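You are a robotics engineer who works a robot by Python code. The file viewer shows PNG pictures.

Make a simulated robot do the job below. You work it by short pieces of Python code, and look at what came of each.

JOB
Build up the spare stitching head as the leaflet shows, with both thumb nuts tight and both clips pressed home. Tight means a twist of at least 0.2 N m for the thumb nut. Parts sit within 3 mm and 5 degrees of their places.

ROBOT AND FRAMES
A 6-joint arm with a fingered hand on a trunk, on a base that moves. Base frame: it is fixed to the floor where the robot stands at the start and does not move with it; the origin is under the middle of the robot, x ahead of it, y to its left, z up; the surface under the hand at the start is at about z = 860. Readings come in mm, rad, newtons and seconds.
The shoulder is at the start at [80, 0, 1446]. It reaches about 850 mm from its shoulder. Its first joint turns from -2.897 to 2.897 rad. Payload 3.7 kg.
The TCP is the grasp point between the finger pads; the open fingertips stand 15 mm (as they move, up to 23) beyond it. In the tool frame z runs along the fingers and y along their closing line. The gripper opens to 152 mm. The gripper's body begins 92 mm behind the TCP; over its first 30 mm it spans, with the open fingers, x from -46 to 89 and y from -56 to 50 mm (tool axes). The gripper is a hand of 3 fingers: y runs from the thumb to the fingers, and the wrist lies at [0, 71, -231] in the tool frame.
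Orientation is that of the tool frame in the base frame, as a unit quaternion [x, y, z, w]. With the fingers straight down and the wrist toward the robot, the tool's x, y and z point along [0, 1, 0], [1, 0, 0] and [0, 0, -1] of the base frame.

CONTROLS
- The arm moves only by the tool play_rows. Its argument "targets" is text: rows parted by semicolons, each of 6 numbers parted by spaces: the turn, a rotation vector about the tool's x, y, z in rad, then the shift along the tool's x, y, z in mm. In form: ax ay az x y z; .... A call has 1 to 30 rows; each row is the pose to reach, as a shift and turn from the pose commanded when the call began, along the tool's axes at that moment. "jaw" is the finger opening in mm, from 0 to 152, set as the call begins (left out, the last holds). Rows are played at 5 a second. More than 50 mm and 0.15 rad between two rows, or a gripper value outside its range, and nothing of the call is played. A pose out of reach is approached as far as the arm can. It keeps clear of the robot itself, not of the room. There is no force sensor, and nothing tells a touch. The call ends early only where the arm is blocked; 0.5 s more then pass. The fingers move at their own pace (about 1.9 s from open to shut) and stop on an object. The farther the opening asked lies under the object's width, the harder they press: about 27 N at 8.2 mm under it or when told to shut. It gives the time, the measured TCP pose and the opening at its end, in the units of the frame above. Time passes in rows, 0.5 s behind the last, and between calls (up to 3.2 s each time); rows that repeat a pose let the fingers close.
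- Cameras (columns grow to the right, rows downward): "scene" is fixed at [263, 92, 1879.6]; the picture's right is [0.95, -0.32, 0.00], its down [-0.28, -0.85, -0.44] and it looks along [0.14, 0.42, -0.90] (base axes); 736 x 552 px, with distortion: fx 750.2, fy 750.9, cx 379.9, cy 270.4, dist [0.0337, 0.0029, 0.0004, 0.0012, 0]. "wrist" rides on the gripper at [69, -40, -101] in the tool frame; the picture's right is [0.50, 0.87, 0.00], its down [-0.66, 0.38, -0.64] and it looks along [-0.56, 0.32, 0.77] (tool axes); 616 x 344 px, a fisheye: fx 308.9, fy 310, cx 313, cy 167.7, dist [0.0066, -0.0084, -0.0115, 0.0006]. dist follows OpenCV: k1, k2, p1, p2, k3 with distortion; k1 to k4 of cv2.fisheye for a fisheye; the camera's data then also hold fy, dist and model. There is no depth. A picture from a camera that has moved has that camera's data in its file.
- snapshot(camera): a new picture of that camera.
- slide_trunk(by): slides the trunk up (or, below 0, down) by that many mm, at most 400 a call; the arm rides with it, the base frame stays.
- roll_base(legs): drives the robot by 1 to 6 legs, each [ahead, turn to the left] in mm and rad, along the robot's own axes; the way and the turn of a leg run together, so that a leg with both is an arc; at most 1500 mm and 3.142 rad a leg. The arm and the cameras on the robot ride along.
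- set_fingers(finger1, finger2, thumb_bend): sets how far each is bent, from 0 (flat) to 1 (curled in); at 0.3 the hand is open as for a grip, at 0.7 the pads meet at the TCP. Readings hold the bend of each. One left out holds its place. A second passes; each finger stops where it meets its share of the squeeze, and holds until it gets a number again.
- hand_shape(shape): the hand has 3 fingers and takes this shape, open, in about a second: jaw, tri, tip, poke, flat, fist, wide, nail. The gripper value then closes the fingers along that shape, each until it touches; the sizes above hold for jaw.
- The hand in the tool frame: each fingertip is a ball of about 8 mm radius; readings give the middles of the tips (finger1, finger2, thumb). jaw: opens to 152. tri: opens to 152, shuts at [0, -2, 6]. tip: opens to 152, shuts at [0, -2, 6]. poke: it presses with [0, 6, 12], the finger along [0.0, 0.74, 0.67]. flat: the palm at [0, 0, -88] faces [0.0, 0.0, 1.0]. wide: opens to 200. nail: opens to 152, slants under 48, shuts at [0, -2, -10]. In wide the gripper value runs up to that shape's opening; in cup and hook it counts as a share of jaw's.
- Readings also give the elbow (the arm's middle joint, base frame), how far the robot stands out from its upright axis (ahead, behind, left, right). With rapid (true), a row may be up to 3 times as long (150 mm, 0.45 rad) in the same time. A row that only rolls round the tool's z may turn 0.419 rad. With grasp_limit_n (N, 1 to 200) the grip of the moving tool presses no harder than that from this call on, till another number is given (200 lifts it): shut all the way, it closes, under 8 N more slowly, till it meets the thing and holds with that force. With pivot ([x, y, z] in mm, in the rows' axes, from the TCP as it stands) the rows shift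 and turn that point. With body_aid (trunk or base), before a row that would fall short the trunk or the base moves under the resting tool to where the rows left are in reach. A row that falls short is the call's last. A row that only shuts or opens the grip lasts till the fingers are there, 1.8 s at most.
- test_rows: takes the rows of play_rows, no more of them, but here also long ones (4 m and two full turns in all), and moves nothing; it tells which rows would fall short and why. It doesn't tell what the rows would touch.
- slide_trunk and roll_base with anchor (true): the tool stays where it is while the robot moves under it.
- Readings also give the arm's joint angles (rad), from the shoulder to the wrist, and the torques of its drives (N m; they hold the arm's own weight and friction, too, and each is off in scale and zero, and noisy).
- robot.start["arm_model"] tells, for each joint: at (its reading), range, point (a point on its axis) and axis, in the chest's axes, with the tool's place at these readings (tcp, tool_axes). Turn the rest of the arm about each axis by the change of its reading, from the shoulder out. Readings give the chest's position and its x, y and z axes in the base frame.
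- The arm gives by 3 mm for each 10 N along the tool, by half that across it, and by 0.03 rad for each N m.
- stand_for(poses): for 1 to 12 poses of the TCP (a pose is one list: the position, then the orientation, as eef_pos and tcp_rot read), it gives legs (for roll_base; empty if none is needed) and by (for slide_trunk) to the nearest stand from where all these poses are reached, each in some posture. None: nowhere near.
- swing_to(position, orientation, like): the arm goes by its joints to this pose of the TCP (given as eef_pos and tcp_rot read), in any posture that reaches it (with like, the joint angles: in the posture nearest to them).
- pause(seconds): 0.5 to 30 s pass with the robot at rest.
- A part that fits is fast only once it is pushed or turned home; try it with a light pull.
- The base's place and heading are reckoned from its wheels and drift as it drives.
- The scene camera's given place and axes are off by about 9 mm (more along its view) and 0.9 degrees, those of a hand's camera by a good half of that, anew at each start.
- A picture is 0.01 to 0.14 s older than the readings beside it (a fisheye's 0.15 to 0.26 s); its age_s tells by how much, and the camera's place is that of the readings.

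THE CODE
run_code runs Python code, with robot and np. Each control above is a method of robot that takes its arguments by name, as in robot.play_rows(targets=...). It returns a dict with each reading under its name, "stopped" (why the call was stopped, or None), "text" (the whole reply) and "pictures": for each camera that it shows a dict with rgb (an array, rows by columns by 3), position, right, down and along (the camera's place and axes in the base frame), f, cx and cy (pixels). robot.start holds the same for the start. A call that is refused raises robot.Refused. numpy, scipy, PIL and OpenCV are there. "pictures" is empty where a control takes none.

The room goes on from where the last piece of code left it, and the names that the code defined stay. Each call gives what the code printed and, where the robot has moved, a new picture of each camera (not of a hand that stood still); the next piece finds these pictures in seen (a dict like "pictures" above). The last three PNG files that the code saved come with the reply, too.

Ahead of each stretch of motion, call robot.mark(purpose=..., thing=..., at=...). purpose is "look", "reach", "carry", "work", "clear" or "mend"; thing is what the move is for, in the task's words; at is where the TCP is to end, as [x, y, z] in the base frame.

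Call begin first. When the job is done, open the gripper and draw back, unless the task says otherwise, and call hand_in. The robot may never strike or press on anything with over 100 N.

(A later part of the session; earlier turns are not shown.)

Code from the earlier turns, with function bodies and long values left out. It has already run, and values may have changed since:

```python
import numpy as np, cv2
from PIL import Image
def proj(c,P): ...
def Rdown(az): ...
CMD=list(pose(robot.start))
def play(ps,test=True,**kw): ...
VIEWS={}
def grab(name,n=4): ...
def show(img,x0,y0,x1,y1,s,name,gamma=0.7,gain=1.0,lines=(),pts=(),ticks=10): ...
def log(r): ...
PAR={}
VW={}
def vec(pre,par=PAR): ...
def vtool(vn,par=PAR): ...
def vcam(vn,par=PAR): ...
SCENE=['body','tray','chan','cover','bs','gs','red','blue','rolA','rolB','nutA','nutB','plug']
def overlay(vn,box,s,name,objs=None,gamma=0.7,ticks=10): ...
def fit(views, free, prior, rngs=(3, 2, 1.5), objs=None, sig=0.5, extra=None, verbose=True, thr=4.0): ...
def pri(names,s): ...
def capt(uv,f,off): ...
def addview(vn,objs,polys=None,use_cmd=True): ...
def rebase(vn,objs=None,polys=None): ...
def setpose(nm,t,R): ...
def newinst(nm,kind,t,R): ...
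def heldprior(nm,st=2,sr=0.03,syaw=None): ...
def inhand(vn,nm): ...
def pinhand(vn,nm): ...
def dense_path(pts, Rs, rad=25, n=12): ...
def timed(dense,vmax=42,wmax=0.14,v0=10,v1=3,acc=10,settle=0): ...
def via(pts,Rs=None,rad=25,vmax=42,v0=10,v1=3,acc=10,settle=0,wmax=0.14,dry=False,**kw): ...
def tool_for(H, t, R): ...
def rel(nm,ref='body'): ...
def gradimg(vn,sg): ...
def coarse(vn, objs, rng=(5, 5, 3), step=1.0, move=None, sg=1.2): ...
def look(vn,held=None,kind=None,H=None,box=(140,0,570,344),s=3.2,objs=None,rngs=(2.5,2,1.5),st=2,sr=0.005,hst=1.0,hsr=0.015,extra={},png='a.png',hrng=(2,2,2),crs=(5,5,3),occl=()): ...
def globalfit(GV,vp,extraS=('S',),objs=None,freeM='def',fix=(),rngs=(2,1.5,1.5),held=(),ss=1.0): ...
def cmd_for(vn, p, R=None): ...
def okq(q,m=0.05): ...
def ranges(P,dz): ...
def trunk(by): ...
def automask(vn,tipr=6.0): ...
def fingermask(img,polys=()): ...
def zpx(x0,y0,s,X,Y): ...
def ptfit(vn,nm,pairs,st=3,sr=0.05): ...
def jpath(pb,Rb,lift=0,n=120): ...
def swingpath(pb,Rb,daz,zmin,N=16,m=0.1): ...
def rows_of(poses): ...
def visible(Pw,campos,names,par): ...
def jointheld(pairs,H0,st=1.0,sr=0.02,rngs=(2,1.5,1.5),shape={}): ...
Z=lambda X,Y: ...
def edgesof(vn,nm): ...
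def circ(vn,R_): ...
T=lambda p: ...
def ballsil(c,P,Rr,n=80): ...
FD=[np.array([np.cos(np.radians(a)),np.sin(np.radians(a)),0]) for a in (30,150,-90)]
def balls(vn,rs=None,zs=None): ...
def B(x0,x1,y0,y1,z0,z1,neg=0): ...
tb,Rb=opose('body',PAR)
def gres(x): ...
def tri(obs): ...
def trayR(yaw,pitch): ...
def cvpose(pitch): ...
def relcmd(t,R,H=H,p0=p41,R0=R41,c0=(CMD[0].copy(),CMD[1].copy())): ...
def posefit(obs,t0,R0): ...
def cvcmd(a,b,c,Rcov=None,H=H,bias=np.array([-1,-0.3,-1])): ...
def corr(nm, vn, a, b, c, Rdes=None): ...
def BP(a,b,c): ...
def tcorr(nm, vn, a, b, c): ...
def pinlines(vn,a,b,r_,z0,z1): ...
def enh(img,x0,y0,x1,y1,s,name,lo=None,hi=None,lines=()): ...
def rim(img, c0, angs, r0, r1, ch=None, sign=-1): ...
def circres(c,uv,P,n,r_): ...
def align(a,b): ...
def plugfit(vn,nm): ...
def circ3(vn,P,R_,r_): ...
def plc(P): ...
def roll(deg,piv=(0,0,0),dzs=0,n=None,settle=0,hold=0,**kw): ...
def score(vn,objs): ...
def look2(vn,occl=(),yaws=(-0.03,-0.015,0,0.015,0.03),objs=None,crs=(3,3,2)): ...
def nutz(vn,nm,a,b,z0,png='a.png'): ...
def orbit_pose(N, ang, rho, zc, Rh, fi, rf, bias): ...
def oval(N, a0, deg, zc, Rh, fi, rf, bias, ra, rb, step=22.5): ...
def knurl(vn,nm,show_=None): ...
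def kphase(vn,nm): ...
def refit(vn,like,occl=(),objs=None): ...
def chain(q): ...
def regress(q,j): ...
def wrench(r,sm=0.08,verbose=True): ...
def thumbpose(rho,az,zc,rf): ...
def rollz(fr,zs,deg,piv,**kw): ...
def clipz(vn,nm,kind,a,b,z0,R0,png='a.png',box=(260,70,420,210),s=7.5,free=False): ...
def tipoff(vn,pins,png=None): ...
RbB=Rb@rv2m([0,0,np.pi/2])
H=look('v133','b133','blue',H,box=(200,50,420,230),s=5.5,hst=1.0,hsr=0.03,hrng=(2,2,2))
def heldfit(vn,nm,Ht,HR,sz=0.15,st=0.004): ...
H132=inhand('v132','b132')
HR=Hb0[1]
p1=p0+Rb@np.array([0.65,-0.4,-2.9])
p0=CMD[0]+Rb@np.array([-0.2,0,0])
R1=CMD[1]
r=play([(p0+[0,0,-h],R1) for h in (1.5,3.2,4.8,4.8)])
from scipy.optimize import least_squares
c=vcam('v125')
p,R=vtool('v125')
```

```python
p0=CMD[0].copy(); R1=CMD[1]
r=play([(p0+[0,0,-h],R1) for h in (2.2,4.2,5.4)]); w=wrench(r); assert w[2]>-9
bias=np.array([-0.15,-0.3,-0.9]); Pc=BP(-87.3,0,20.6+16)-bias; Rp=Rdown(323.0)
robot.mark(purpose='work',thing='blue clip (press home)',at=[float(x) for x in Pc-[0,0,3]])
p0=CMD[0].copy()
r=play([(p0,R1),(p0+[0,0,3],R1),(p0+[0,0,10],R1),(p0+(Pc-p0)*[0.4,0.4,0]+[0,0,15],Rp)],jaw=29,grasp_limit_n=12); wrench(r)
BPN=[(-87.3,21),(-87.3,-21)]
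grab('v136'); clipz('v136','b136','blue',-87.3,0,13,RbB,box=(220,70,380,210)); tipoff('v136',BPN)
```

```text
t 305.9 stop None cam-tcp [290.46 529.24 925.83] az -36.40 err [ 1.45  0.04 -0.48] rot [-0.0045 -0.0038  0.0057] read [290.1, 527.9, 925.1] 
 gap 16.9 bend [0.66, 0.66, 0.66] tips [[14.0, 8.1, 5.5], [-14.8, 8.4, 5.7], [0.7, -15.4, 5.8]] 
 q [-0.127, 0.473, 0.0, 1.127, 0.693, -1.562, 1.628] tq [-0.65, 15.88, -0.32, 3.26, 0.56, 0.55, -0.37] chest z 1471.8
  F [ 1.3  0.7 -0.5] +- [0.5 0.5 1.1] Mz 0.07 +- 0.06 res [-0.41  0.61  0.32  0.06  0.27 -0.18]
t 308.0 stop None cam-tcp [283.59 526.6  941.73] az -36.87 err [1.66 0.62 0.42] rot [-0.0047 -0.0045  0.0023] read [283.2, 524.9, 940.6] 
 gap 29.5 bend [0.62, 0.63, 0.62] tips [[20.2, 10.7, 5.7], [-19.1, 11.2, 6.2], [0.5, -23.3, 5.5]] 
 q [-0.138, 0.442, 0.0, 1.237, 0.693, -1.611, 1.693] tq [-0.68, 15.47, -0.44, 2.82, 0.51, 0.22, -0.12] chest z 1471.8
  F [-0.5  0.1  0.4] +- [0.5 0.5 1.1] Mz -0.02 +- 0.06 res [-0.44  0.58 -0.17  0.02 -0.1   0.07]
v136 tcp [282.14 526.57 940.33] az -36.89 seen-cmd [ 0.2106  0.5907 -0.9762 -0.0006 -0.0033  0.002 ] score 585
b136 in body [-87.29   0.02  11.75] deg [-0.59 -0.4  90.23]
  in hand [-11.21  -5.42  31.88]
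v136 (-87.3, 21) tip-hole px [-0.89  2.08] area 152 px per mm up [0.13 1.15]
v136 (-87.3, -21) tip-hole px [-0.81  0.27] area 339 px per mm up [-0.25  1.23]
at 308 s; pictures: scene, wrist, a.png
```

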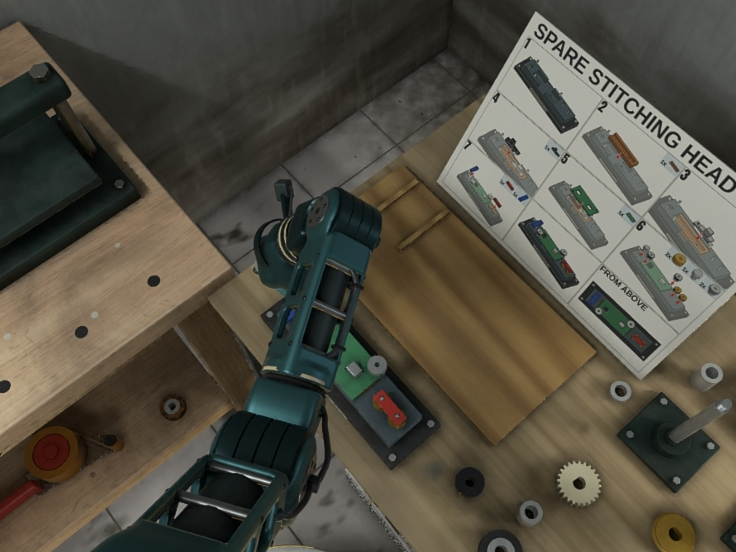

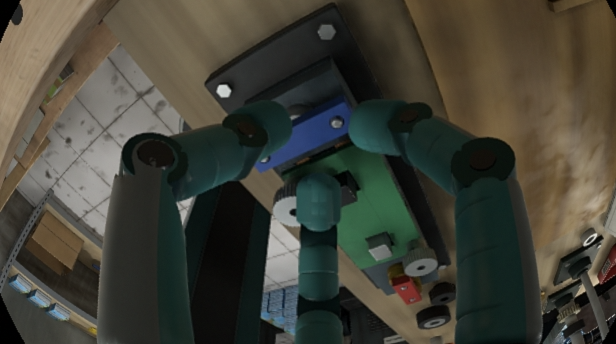

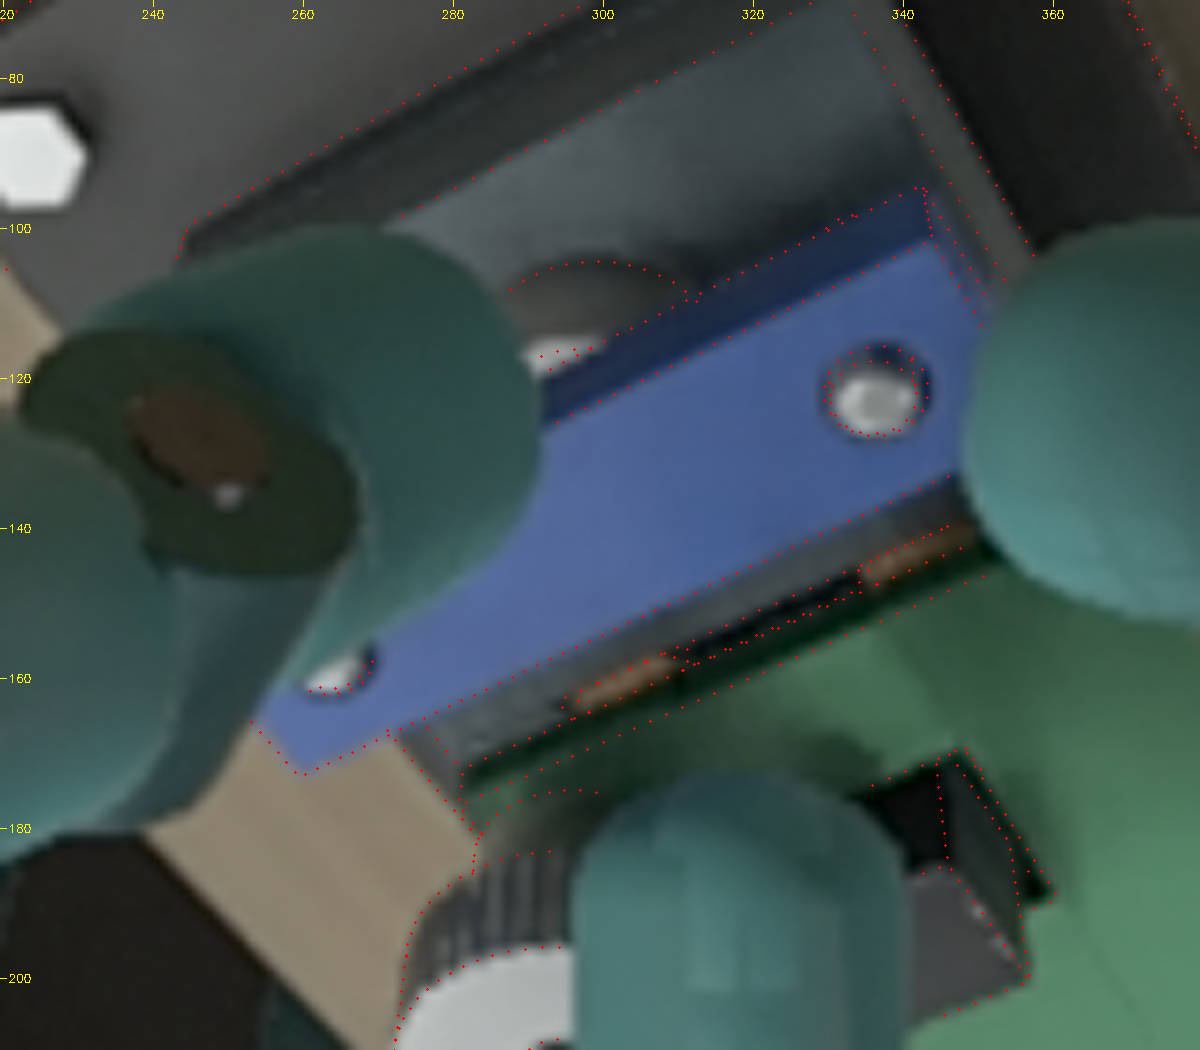

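```python
Pc=BP(-87.3,0,19.8+16)-np.array([0.1,0.2,-0.9])
r=play([(Pc+[0,0,h],Rp) for h in (6.5,5.5,4,1.5,-2,-5.5,-9,-12,-13.5,-13.5)],jaw=0,grasp_limit_n=15); w=wrench(r)
grab('v137'); addview('v137',SCENE+['b136']); PAR['#v137.c']=11
print(coarse('v137',SCENE,(4,4,5))); pr=pri(['#v137.%s'%k for k in 'abc'],3); pr.update(pri(['#v137.%s'%k for k in 'def'],0.02))
fit(['v137'],list(pr),pr,rngs=(4,3,2,1.5),objs=SCENE,verbose=False); print(vec('#v137').round(3),vtool('v137')[0],score('v137',SCENE))
overlay('v137',(240,60,400,200),7.5,'a.png',ticks=20)
```

```text
t 310.4 stop None cam-tcp [273.96 521.7  930.95] az -37.07 err [ 2.91  1.06 11.08] rot [ 0.0059 -0.009  -0.0012] read [271.9, 520.8, 931.2] 
 gap 1.7 bend [0.71, 0.7, 0.69] tips [[5.2, 2.1, 4.6], [-6.9, 3.5, 5.5], [0.2, -10.0, 5.6]] 
 q [-0.152, 0.414, 0.0, 1.241, 0.691, -1.574, 1.684] tq [-1.44, 4.15, -0.36, -3.85, -0.35, 0.43, -0.45] chest z 1472.9
  F [  1.4   4.  -25.7] +- [0.5 0.5 1.2] Mz 0.15 +- 0.06 res [ -1.2  -10.31  -6.8   -0.84   0.11  -0.25]
[ 1.  2. -1.]
[ 0.338  0.937 10.408  0.008 -0.007  0.   ] [271.39663244 521.57545853 930.27441301] 410.91002778068776
at 310 s; pictures: scene, wrist, a.png
```

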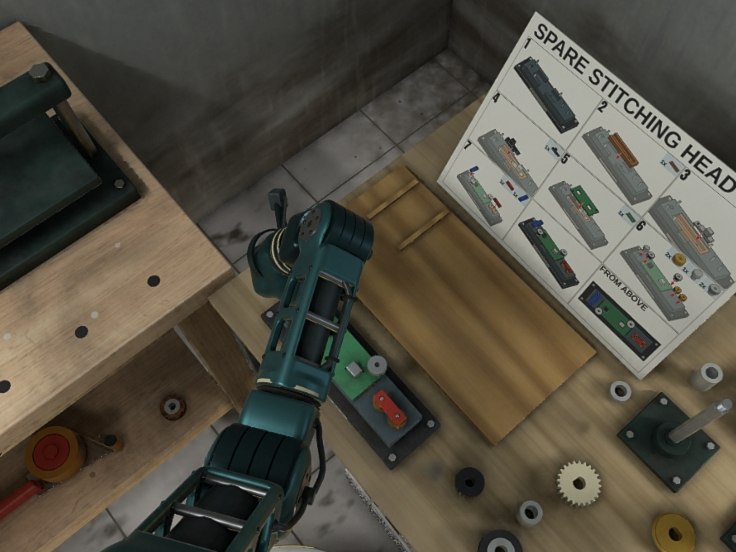

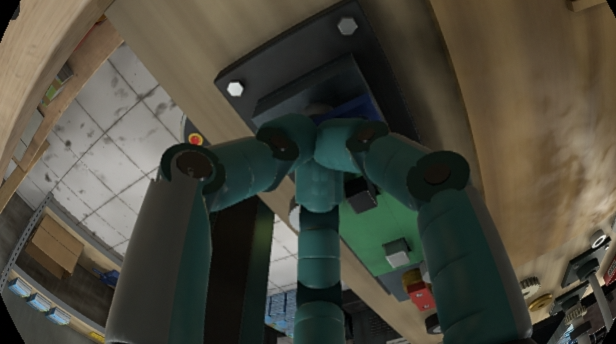

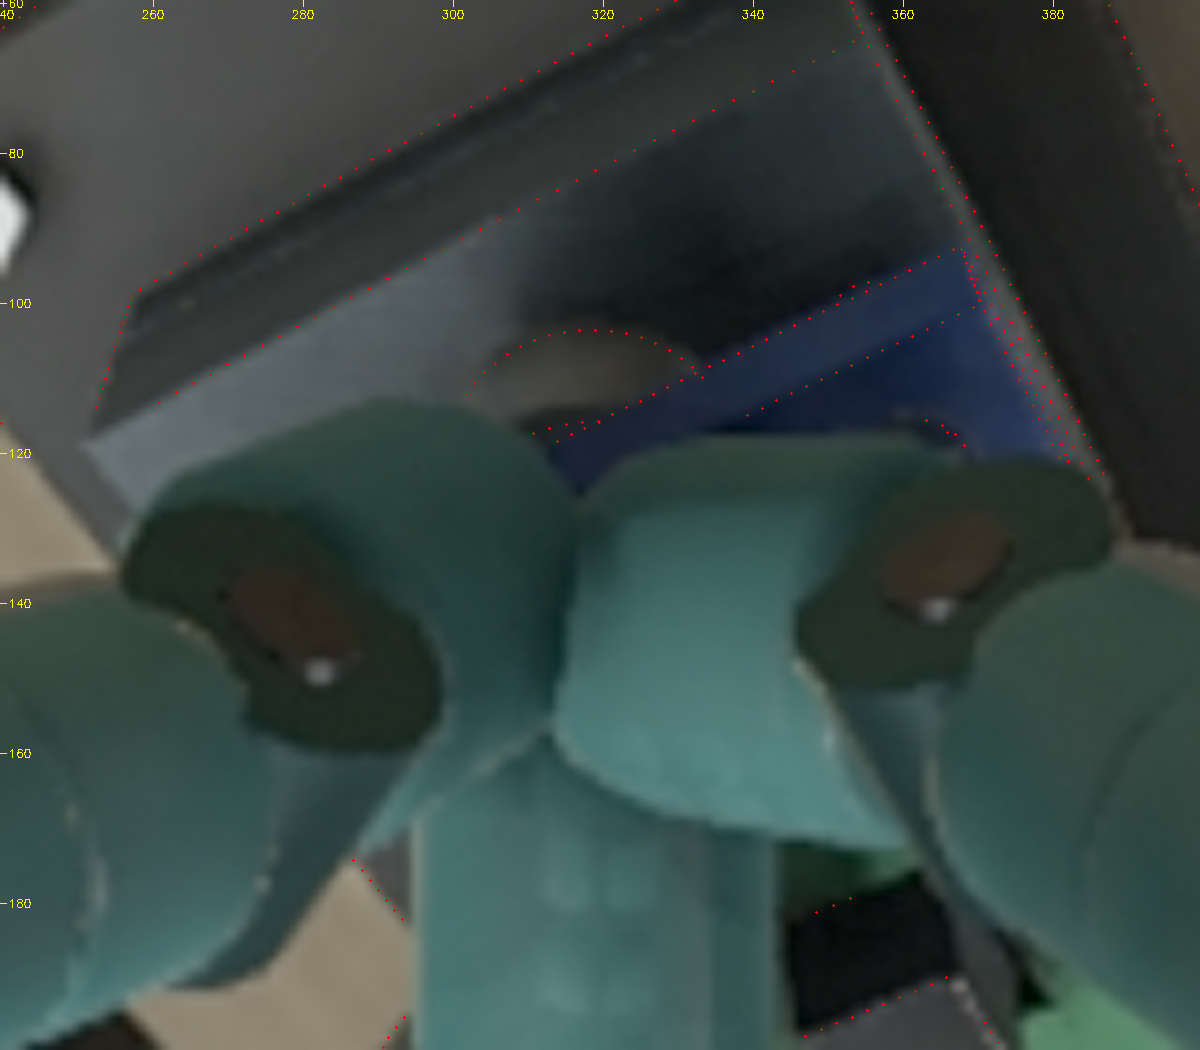

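```python
p0=CMD[0].copy()
r=play([(p0+[0,0,-h],Rp) for h in (2.5,4.5,4.5)]); wrench(r)
p0=CMD[0].copy(); r=play([(p0+[0,0,h],Rp) for h in (6,14,21)])
Pv=VIEWS['v136']['cmd']; p0=CMD[0].copy()
r=play([(p0+(Pv[0]-p0)*f,Pv[1]) for f in (0.35,0.8,1,1)],jaw=29); wrench(r)
grab('v138'); clipz('v138','b138','blue',-87.3,0,12.3,RbB,box=(220,70,380,210)); tipoff('v138',BPN); tipoff('v136',BPN)
```

```text
t 311.1 stop None cam-tcp [273.28 523.48 929.31] az -37.08 err [ 2.22  2.84 13.94] rot [ 0.0115 -0.0092 -0.0013] read [273.9, 521.0, 931.4] 
 gap 2.5 bend [0.72, 0.71, 0.69] tips [[2.9, 2.1, 5.2], [-7.4, 3.9, 4.0], [0.2, -9.5, 5.3]] 
 q [-0.152, 0.415, 0.0, 1.232, 0.695, -1.567, 1.677] tq [-0.22, -0.18, -0.4, -6.32, -1.1, 0.63, -0.62] chest z 1472.2
  F [  2.9   3.6 -35.5] +- [0.5 0.5 1.2] Mz 0.19 +- 0.06 res [  0.02 -14.64  -9.25  -1.6    0.31  -0.42]
t 312.3 stop None cam-tcp [271.37 521.39 936.36] az -36.95 err [ 0.31  0.75 -0.01] rot [-0.0049 -0.0034  0.0009] read [270.4, 520.2, 937.4] 
 gap 0.7 bend [0.71, 0.71, 0.69] tips [[4.8, 3.1, 5.2], [-6.2, 3.5, 5.5], [-0.6, -7.7, 4.6]] 
 q [-0.152, 0.405, 0.0, 1.279, 0.691, -1.606, 1.709] tq [-0.3, 14.99, -0.35, 2.47, 0.48, 0.33, -0.24] chest z 1473.1
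t 313.3 stop None cam-tcp [282.27 525.64 940.14] az -36.93 err [ 0.34 -0.34 -1.17] rot [-0.0044 -0.0013  0.0012] read [282.8, 524.9, 940.3] 
 gap 28.4 bend [0.62, 0.63, 0.63] tips [[20.2, 11.3, 6.2], [-19.9, 11.5, 5.9], [-0.4, -21.9, 6.1]] 
 q [-0.136, 0.443, 0.0, 1.234, 0.693, -1.609, 1.691] tq [-0.15, 14.5, -0.44, 2.99, 0.46, 0.33, -0.16] chest z 1473.1
  F [-0.1 -0.1 -0.3] +- [0.5 0.5 1.1] Mz -0.04 +- 0.06 res [ 0.09 -0.4   0.01 -0.03  0.01  0.03]
v138 tcp [281.33 526.24 940.05] az -36.89 seen-cmd [-0.5983  0.2622 -1.263  -0.0014 -0.0022  0.002 ] score 589
b138 in body [-87.29   0.01  12.49] deg [-0.51 -0.1  90.17]
  in hand [-10.43  -4.97  30.87]
v138 (-87.3, 21) tip-hole px [-3.55  0.63] area 185 px per mm up [0.14 1.15]
v138 (-87.3, -21) tip-hole px [-1.02  1.14] area 348 px per mm up [-0.24  1.23]
v136 (-87.3, 21) tip-hole px [-0.89  2.08] area 152 px per mm up [0.13 1.15]
v136 (-87.3, -21) tip-hole px [-0.81  0.27] area 339 px per mm up [-0.25  1.23]
at 313 s; pictures: scene, wrist, a.png
```

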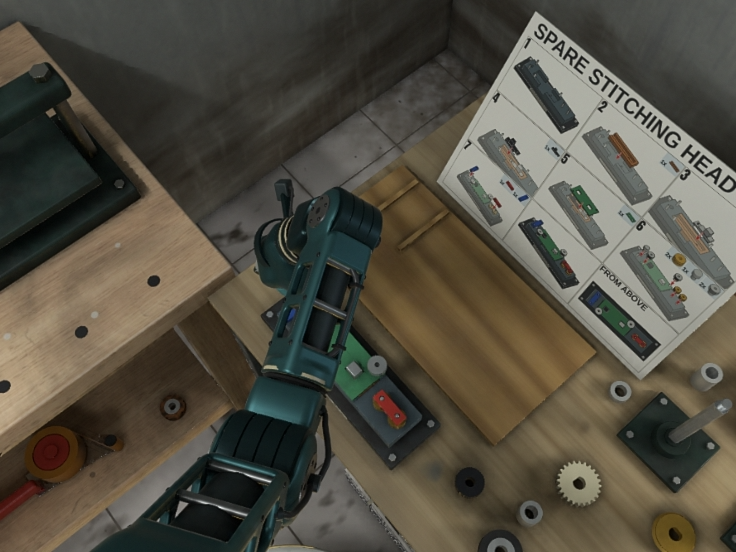

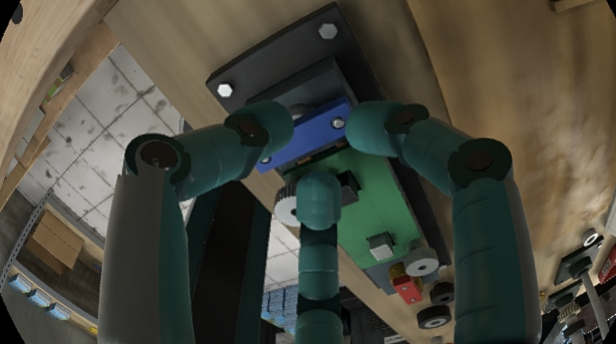

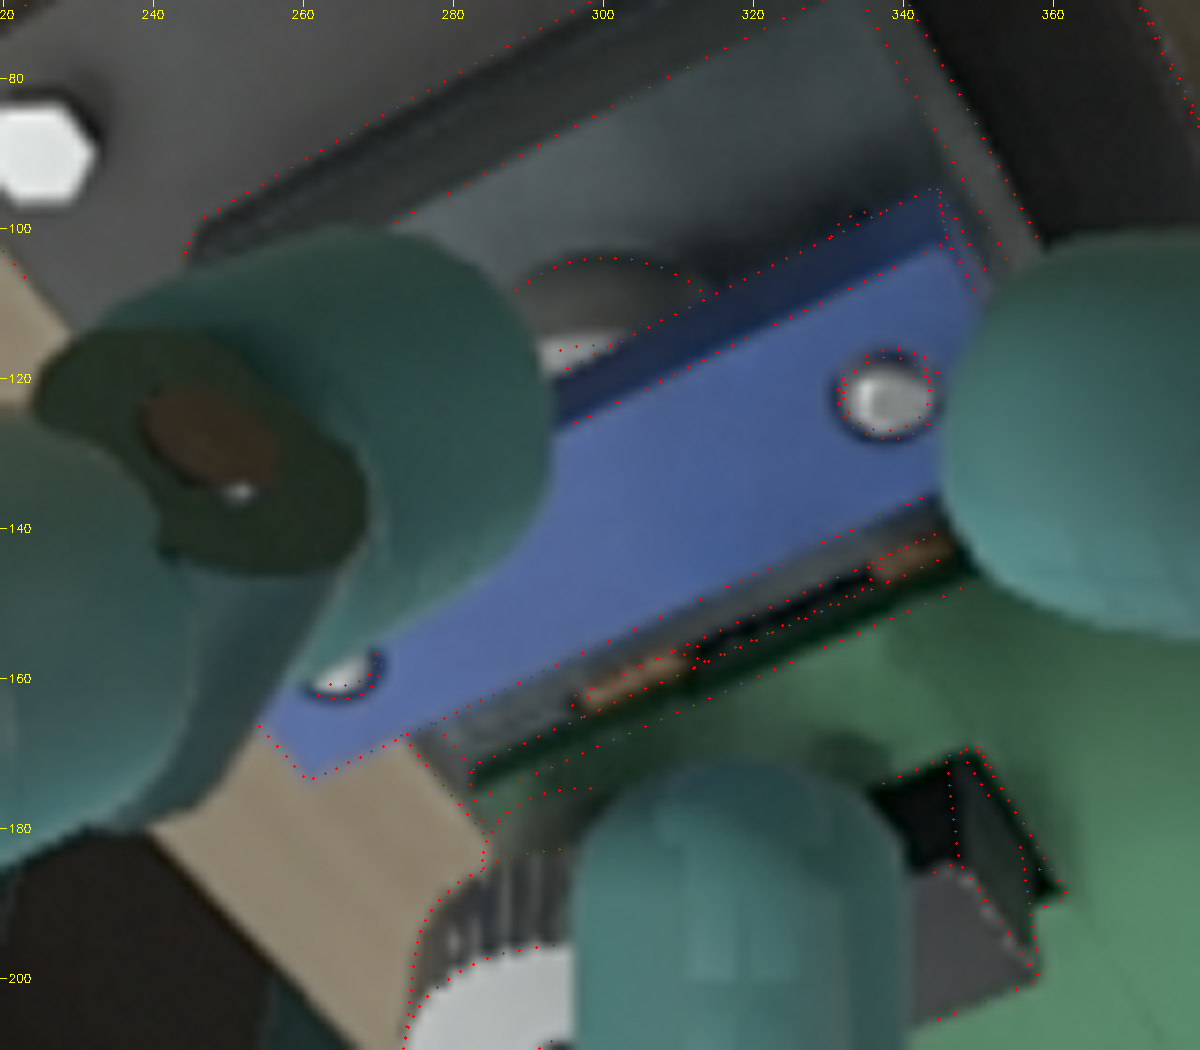

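```python
Pt=np.r_[VIEWS['v135']['cmd'][0][:2],922.7]; Rt_=CMD[1]; p0=CMD[0].copy()
robot.mark(purpose='work',thing='blue clip (try it with a light pull)',at=[float(x) for x in Pt])
r=play([(p0+(Pt-p0)*[f,f,g_],Rt_) for f,g_ in ((0.7,0.1),(1,0.45),(1,0.82),(1,1))],jaw=31,grasp_limit_n=8); w=wrench(r); assert abs(w[2])<5
r=robot.set_fingers(finger2=0.7,thumb_bend=0.7); log(r); wrench(r)
grab('v139'); clipz('v139','b139','blue',-87.3,0,12.5,RbB,png=None); tipoff('v139',BPN[:1])
p0=CMD[0].copy(); r=play([(p0+[0,0,1],CMD[1]),(p0+[0,0,2],CMD[1]),(p0+[0,0,2],CMD[1])]); wrench(r)
grab('v140'); clipz('v140','b140','blue',-87.3,0,12.7,RbB,box=(210,80,370,220)); tipoff('v140',BPN[:1])
```

```text
t 314.3 stop None cam-tcp [289.81 529.52 921.62] az -36.94 err [ 0.79  0.31 -1.08] rot [-0.0056 -0.0028  0.001 ] read [289.7, 528.8, 922.8] 
 gap 30.4 bend [0.62, 0.62, 0.62] tips [[20.6, 12.8, 6.2], [-21.6, 12.1, 6.1], [-0.5, -24.3, 6.2]] 
 q [-0.127, 0.471, 0.0, 1.117, 0.693, -1.546, 1.628] tq [0.01, 15.31, -0.4, 2.87, 0.49, 0.32, -0.23] chest z 1473.2
  F [ 0.2 -0.1 -0.1] +- [0.5 0.5 1.2] Mz 0.02 +- 0.06 res [ 0.25  0.07 -0.07 -0.01  0.04 -0.04]
t 315.6 stop None cam-tcp [290.52 531.49 921.61] az -36.85 err [ 1.5   2.28 -1.09] rot [-0.0057 -0.0045  0.0027] read [288.6, 528.9, 922.5] 
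 gap 18.5 bend [0.62, 0.63, 0.69] tips [[20.6, 12.8, 6.2], [-17.0, 10.3, 9.0], [-0.2, -13.6, 7.8]] 
 q [-0.129, 0.469, 0.0, 1.119, 0.693, -1.546, 1.628] tq [0.07, 15.19, -0.46, 2.92, 0.2, 0.27, -0.1] chest z 1471.9
  F [-0.1 -1.1 -0.1] +- [0.5 0.5 1.2] Mz -0.09 +- 0.06 res [ 0.31 -0.02 -0.02 -0.3  -0.01  0.09]
v139 tcp [288.6  529.48 921.67] az -36.93 seen-cmd [-0.4102  0.2731 -1.0328 -0.004   0.0008  0.0012] score 542
b139 in body [-87.28   0.04  12.19] deg [-0.69 -0.4  90.2 ]
  in hand [-17.33  -8.74  12.86]
v139 (-87.3, 21) tip-hole px [-1.48  1.01] area 178 px per mm up [0.06 1.46]
t 316.3 stop None cam-tcp [289.86 531.35 922.94] az -36.84 err [ 0.85  2.15 -1.76] rot [-0.0021 -0.0029  0.0027] read [288.5, 529.7, 924.7] 
 gap 16.5 bend [0.62, 0.62, 0.7] tips [[20.6, 12.8, 6.2], [-17.6, 9.4, 11.1], [-0.6, -11.5, 7.1]] 
 q [-0.131, 0.469, 0.0, 1.127, 0.693, -1.552, 1.634] tq [1.5, 14.9, -0.41, 2.56, 0.02, -0.07, 0.02] chest z 1472.9
  F [-1.4 -3.1  1.6] +- [0.5 0.5 1.2] Mz -0.08 +- 0.06 res [ 1.74 -0.32 -0.39 -0.48 -0.35  0.21]
v140 tcp [287.72 530.92 922.9 ] az -36.87 seen-cmd [-1.2937  1.7091 -1.8028 -0.0029  0.0003  0.0023] score 538
b140 in body [-87.26   0.09  12.42] deg [ 2.3   4.71 89.55]
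  in hand [-17.91  -7.14  13.84]
v140 (-87.3, 21) tip-hole px [-2.31 -0.15] area 158 px per mm up [0.07 1.44]
at 316 s; pictures: scene, wrist, a.png
```

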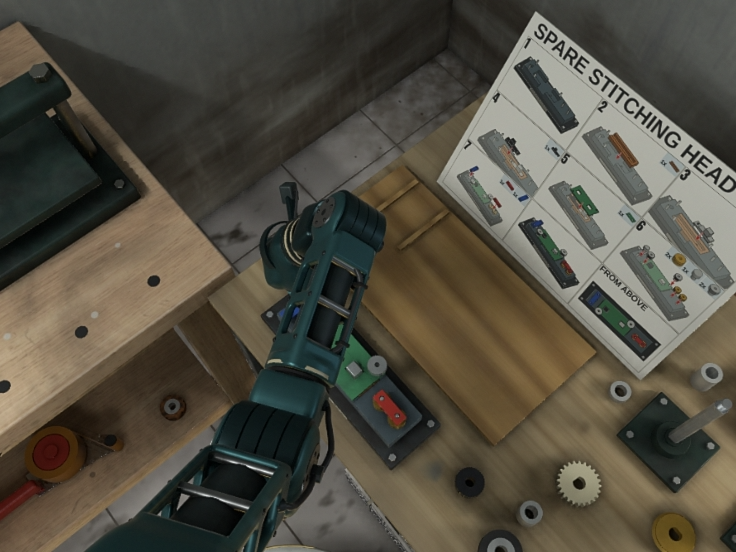

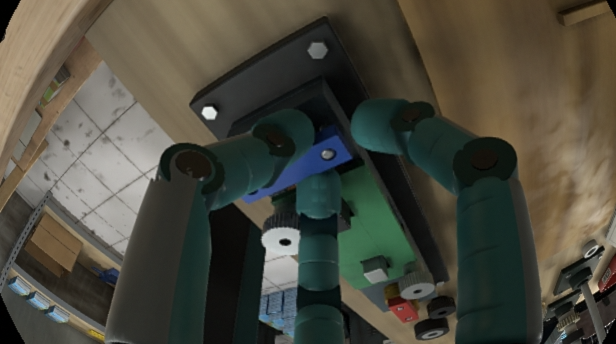

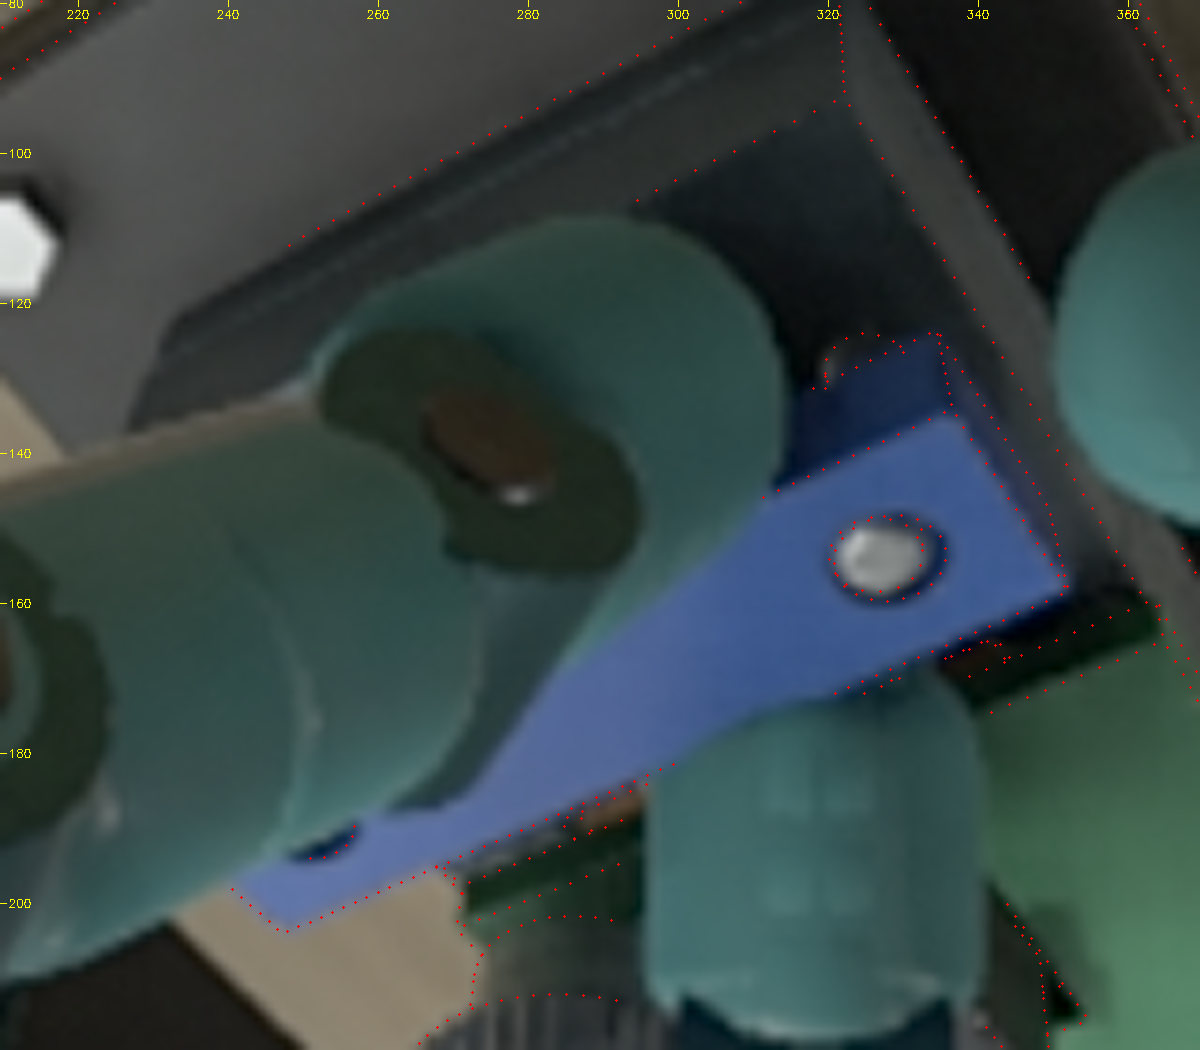

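```python
tiles=[]
for vn in ['v136','v138','v139','v140']:
    c=vcam(vn); row=[]
    for a,b in BPN:
        uv=proj(c,BP(a,b,20.85)[None])[0]; x,y=int(round(uv[0])),int(round(uv[1])); im=VW[vn]['img']
        t=show(im,x-15,y-15,x+15,y+15,11,None,gamma=0.8,ticks=0); cv2.putText(t,vn,(2,12),0,0.4,(255,255,0),1); row.append(t)
    tiles.append(np.vstack(row))
Image.fromarray(np.hstack(tiles)).save('a.png')
overlay('v139',(210,80,370,220),7.5,'b.png',ticks=20)
```

```text
at 316 s; pictures: a.png, b.png
```

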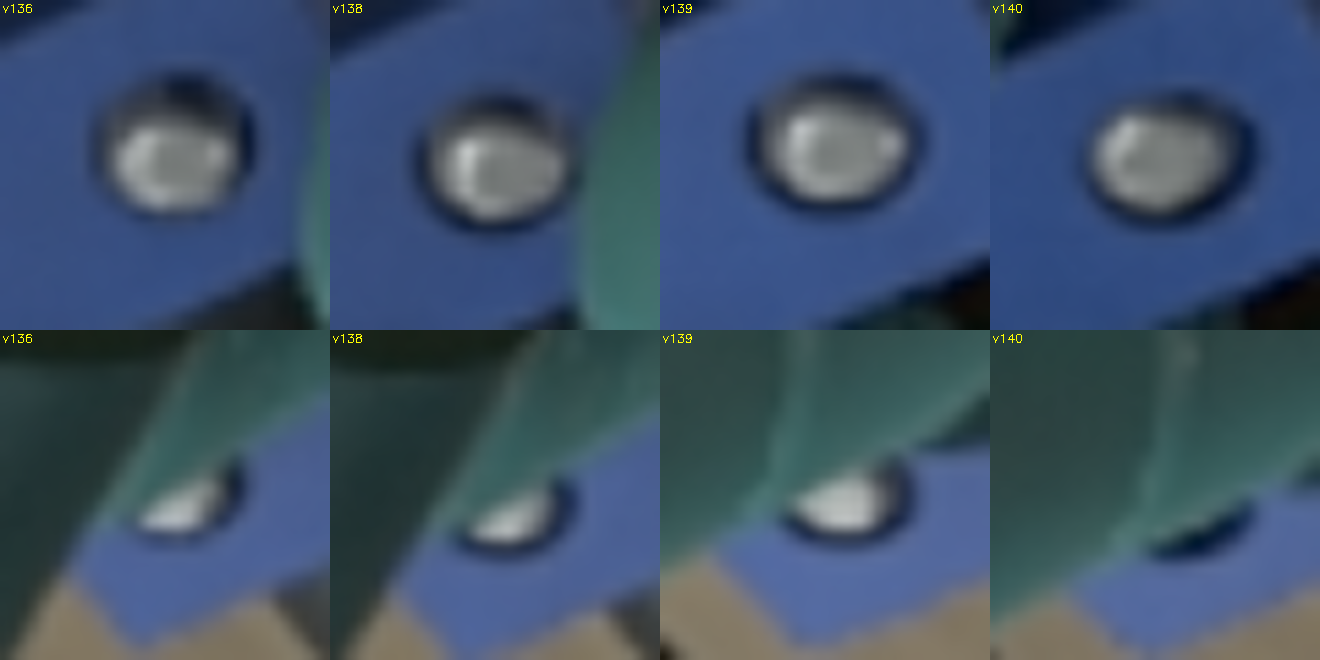

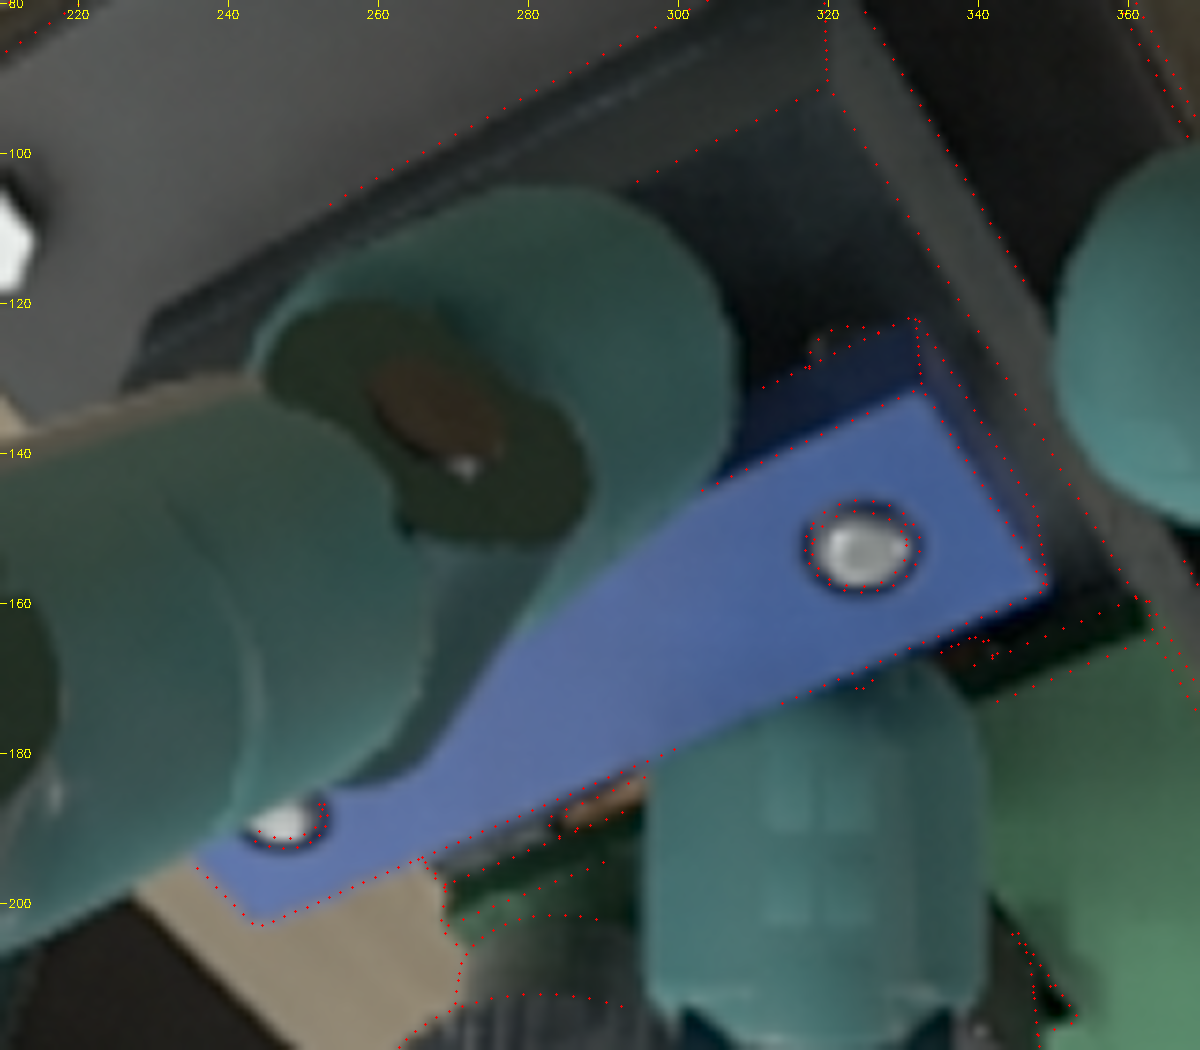

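```python
robot.mark(purpose='clear',thing='blue clip',at=[float(x) for x in CMD[0]-[0,0,1.5]])
p0=CMD[0].copy(); r=play([(p0+[0,0,-1.5],CMD[1])]*3,jaw=30,grasp_limit_n=10); wrench(r)
grab('v141'); clipz('v141','b141','blue',-87.3,0,12.4,RbB,box=(210,80,370,220)); tipoff('v141',BPN)
```

```text
t 317.4 stop None cam-tcp [290.84 529.56 921.91] az -37.02 err [ 1.83  0.36 -1.29] rot [-0.0043 -0.0031 -0.0003] read [289.4, 529.2, 922.6] 
 gap 34.3 bend [0.58, 0.6, 0.62] tips [[27.9, 16.2, 6.5], [-22.3, 12.8, 7.8], [-0.3, -24.5, 5.9]] 
 q [-0.127, 0.468, 0.0, 1.126, 0.691, -1.55, 1.632] tq [-0.24, 14.77, -0.43, 3.02, 0.52, 0.24, -0.2] chest z 1472.3
  F [-0.2  0.1 -0.1] +- [0.5 0.5 1.2] Mz 0.02 +- 0.06 res [-0.   -0.43  0.08  0.03 -0.04 -0.01]
v141 tcp [288.89 529.3  922.05] az -36.97 seen-cmd [-0.1276  0.0891 -1.1479 -0.0042 -0.0002  0.0004] score 556
b141 in body [-87.28   0.03  12.04] deg [-0.47 -0.39 90.02]
  in hand [-17.36  -9.08  13.38]
v141 (-87.3, 21) tip-hole px [-0.37  0.79] area 180 px per mm up [0.06 1.46]
v141 (-87.3, -21) tip-hole px [-3.56  2.98] area 107 px per mm up [-0.33  1.47]
at 317 s; pictures: scene, wrist, a.png
```

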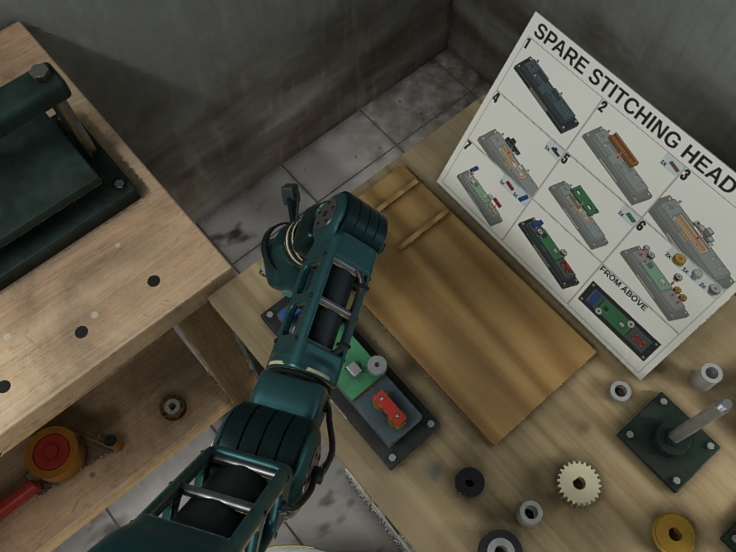

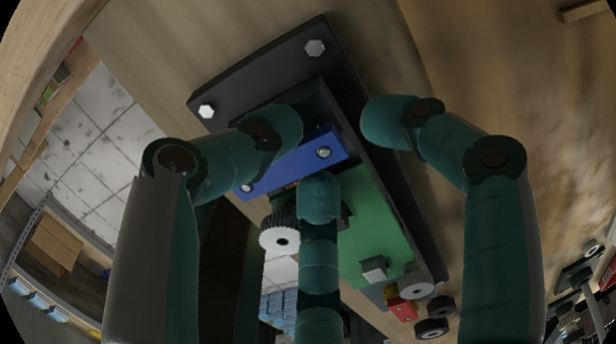

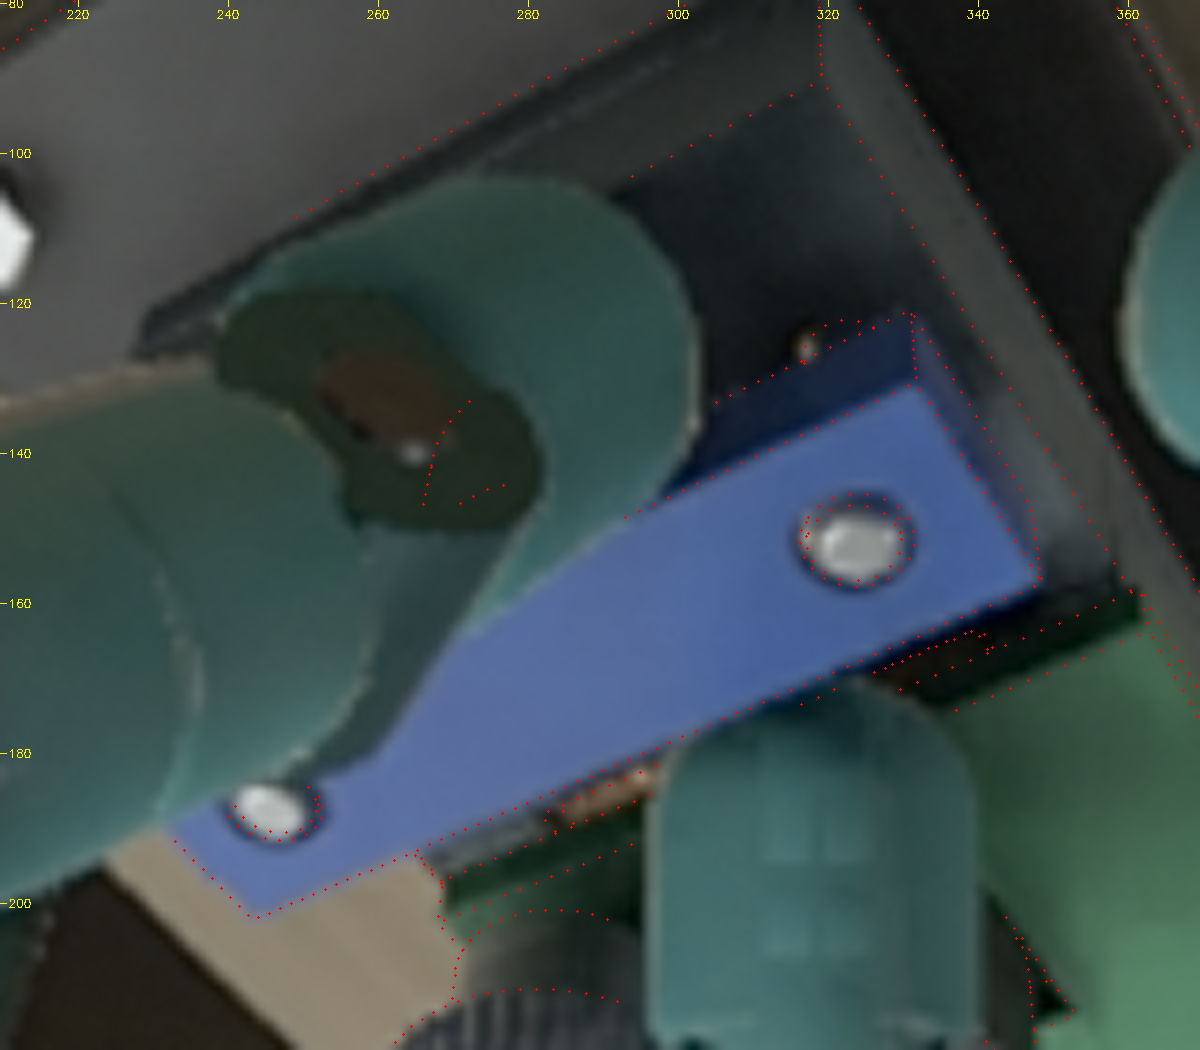

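```python
newinst('blueS','blue',BP(-87.3,0,12.3),RbB); SCENE.append('blueS')
p0=CMD[0].copy(); Pe=np.array([385,470,1045.]); print(ranges(Pe,0))
robot.mark(purpose='clear',thing='spare stitching head',at=[float(x) for x in Pe])
r=play([(p0+[0,0,h],CMD[1]) for h in (6,17,32)])
r=via([p0+[0,0,75],Pe],[320,296],rad=30,vmax=40,v0=18,v1=5,acc=10,settle=1,jaw=90,grasp_limit_n=200)
grab('v142',8); look('v142',box=(130,20,530,300),s=3.6,crs=(5,5,4))
show(VIEWS['v142']['wrist']['img'],130,20,530,300,3.6,'b.png',ticks=0)
show(VIEWS['v142']['scene']['img'],240,200,700,490,3,'c.png',ticks=0)
```

```text
[(145, 220), (243, 317)]
t 318.4 stop None cam-tcp [289.46 529.63 955.24] az -36.88 err [0.45 0.42 0.04] rot [-0.0035 -0.0044  0.0021] read [289.5, 527.8, 955.7] 
 gap 29.5 bend [0.62, 0.62, 0.62] tips [[20.2, 11.9, 6.1], [-20.8, 12.5, 6.8], [-0.1, -22.8, 6.5]] 
 q [-0.127, 0.461, 0.0, 1.258, 0.695, -1.648, 1.71] tq [-0.15, 15.13, -0.42, 2.6, 0.5, 0.22, -0.13] chest z 1472.2
t 320.3 stop None cam-tcp [ 385.84  470.48 1045.03] az -63.91 err [0.84 0.48 0.03] rot [-0.0003  0.0002  0.0016] read [386.4, 469.8, 1045.1] 
 gap 90.1 bend [0.46, 0.46, 0.46] tips [[46.2, 27.5, 6.2], [-46.0, 27.4, 6.6], [-0.3, -53.8, 7.1]] 
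 q [0.115, 0.468, 0.0, 1.595, 0.681, -1.772, 2.101] tq [-0.78, 15.18, -0.46, 2.81, 0.35, 0.57, -0.14] chest z 1472.2
v142 tcp [ 385.84  470.03 1045.06] az -63.79 seen-cmd [0.8376 0.0257 0.0633 0.0001 0.0042 0.0037] coarse [0. 0. 0.]
at 320 s; pictures: scene, wrist, a.png, b.png, c.png
```

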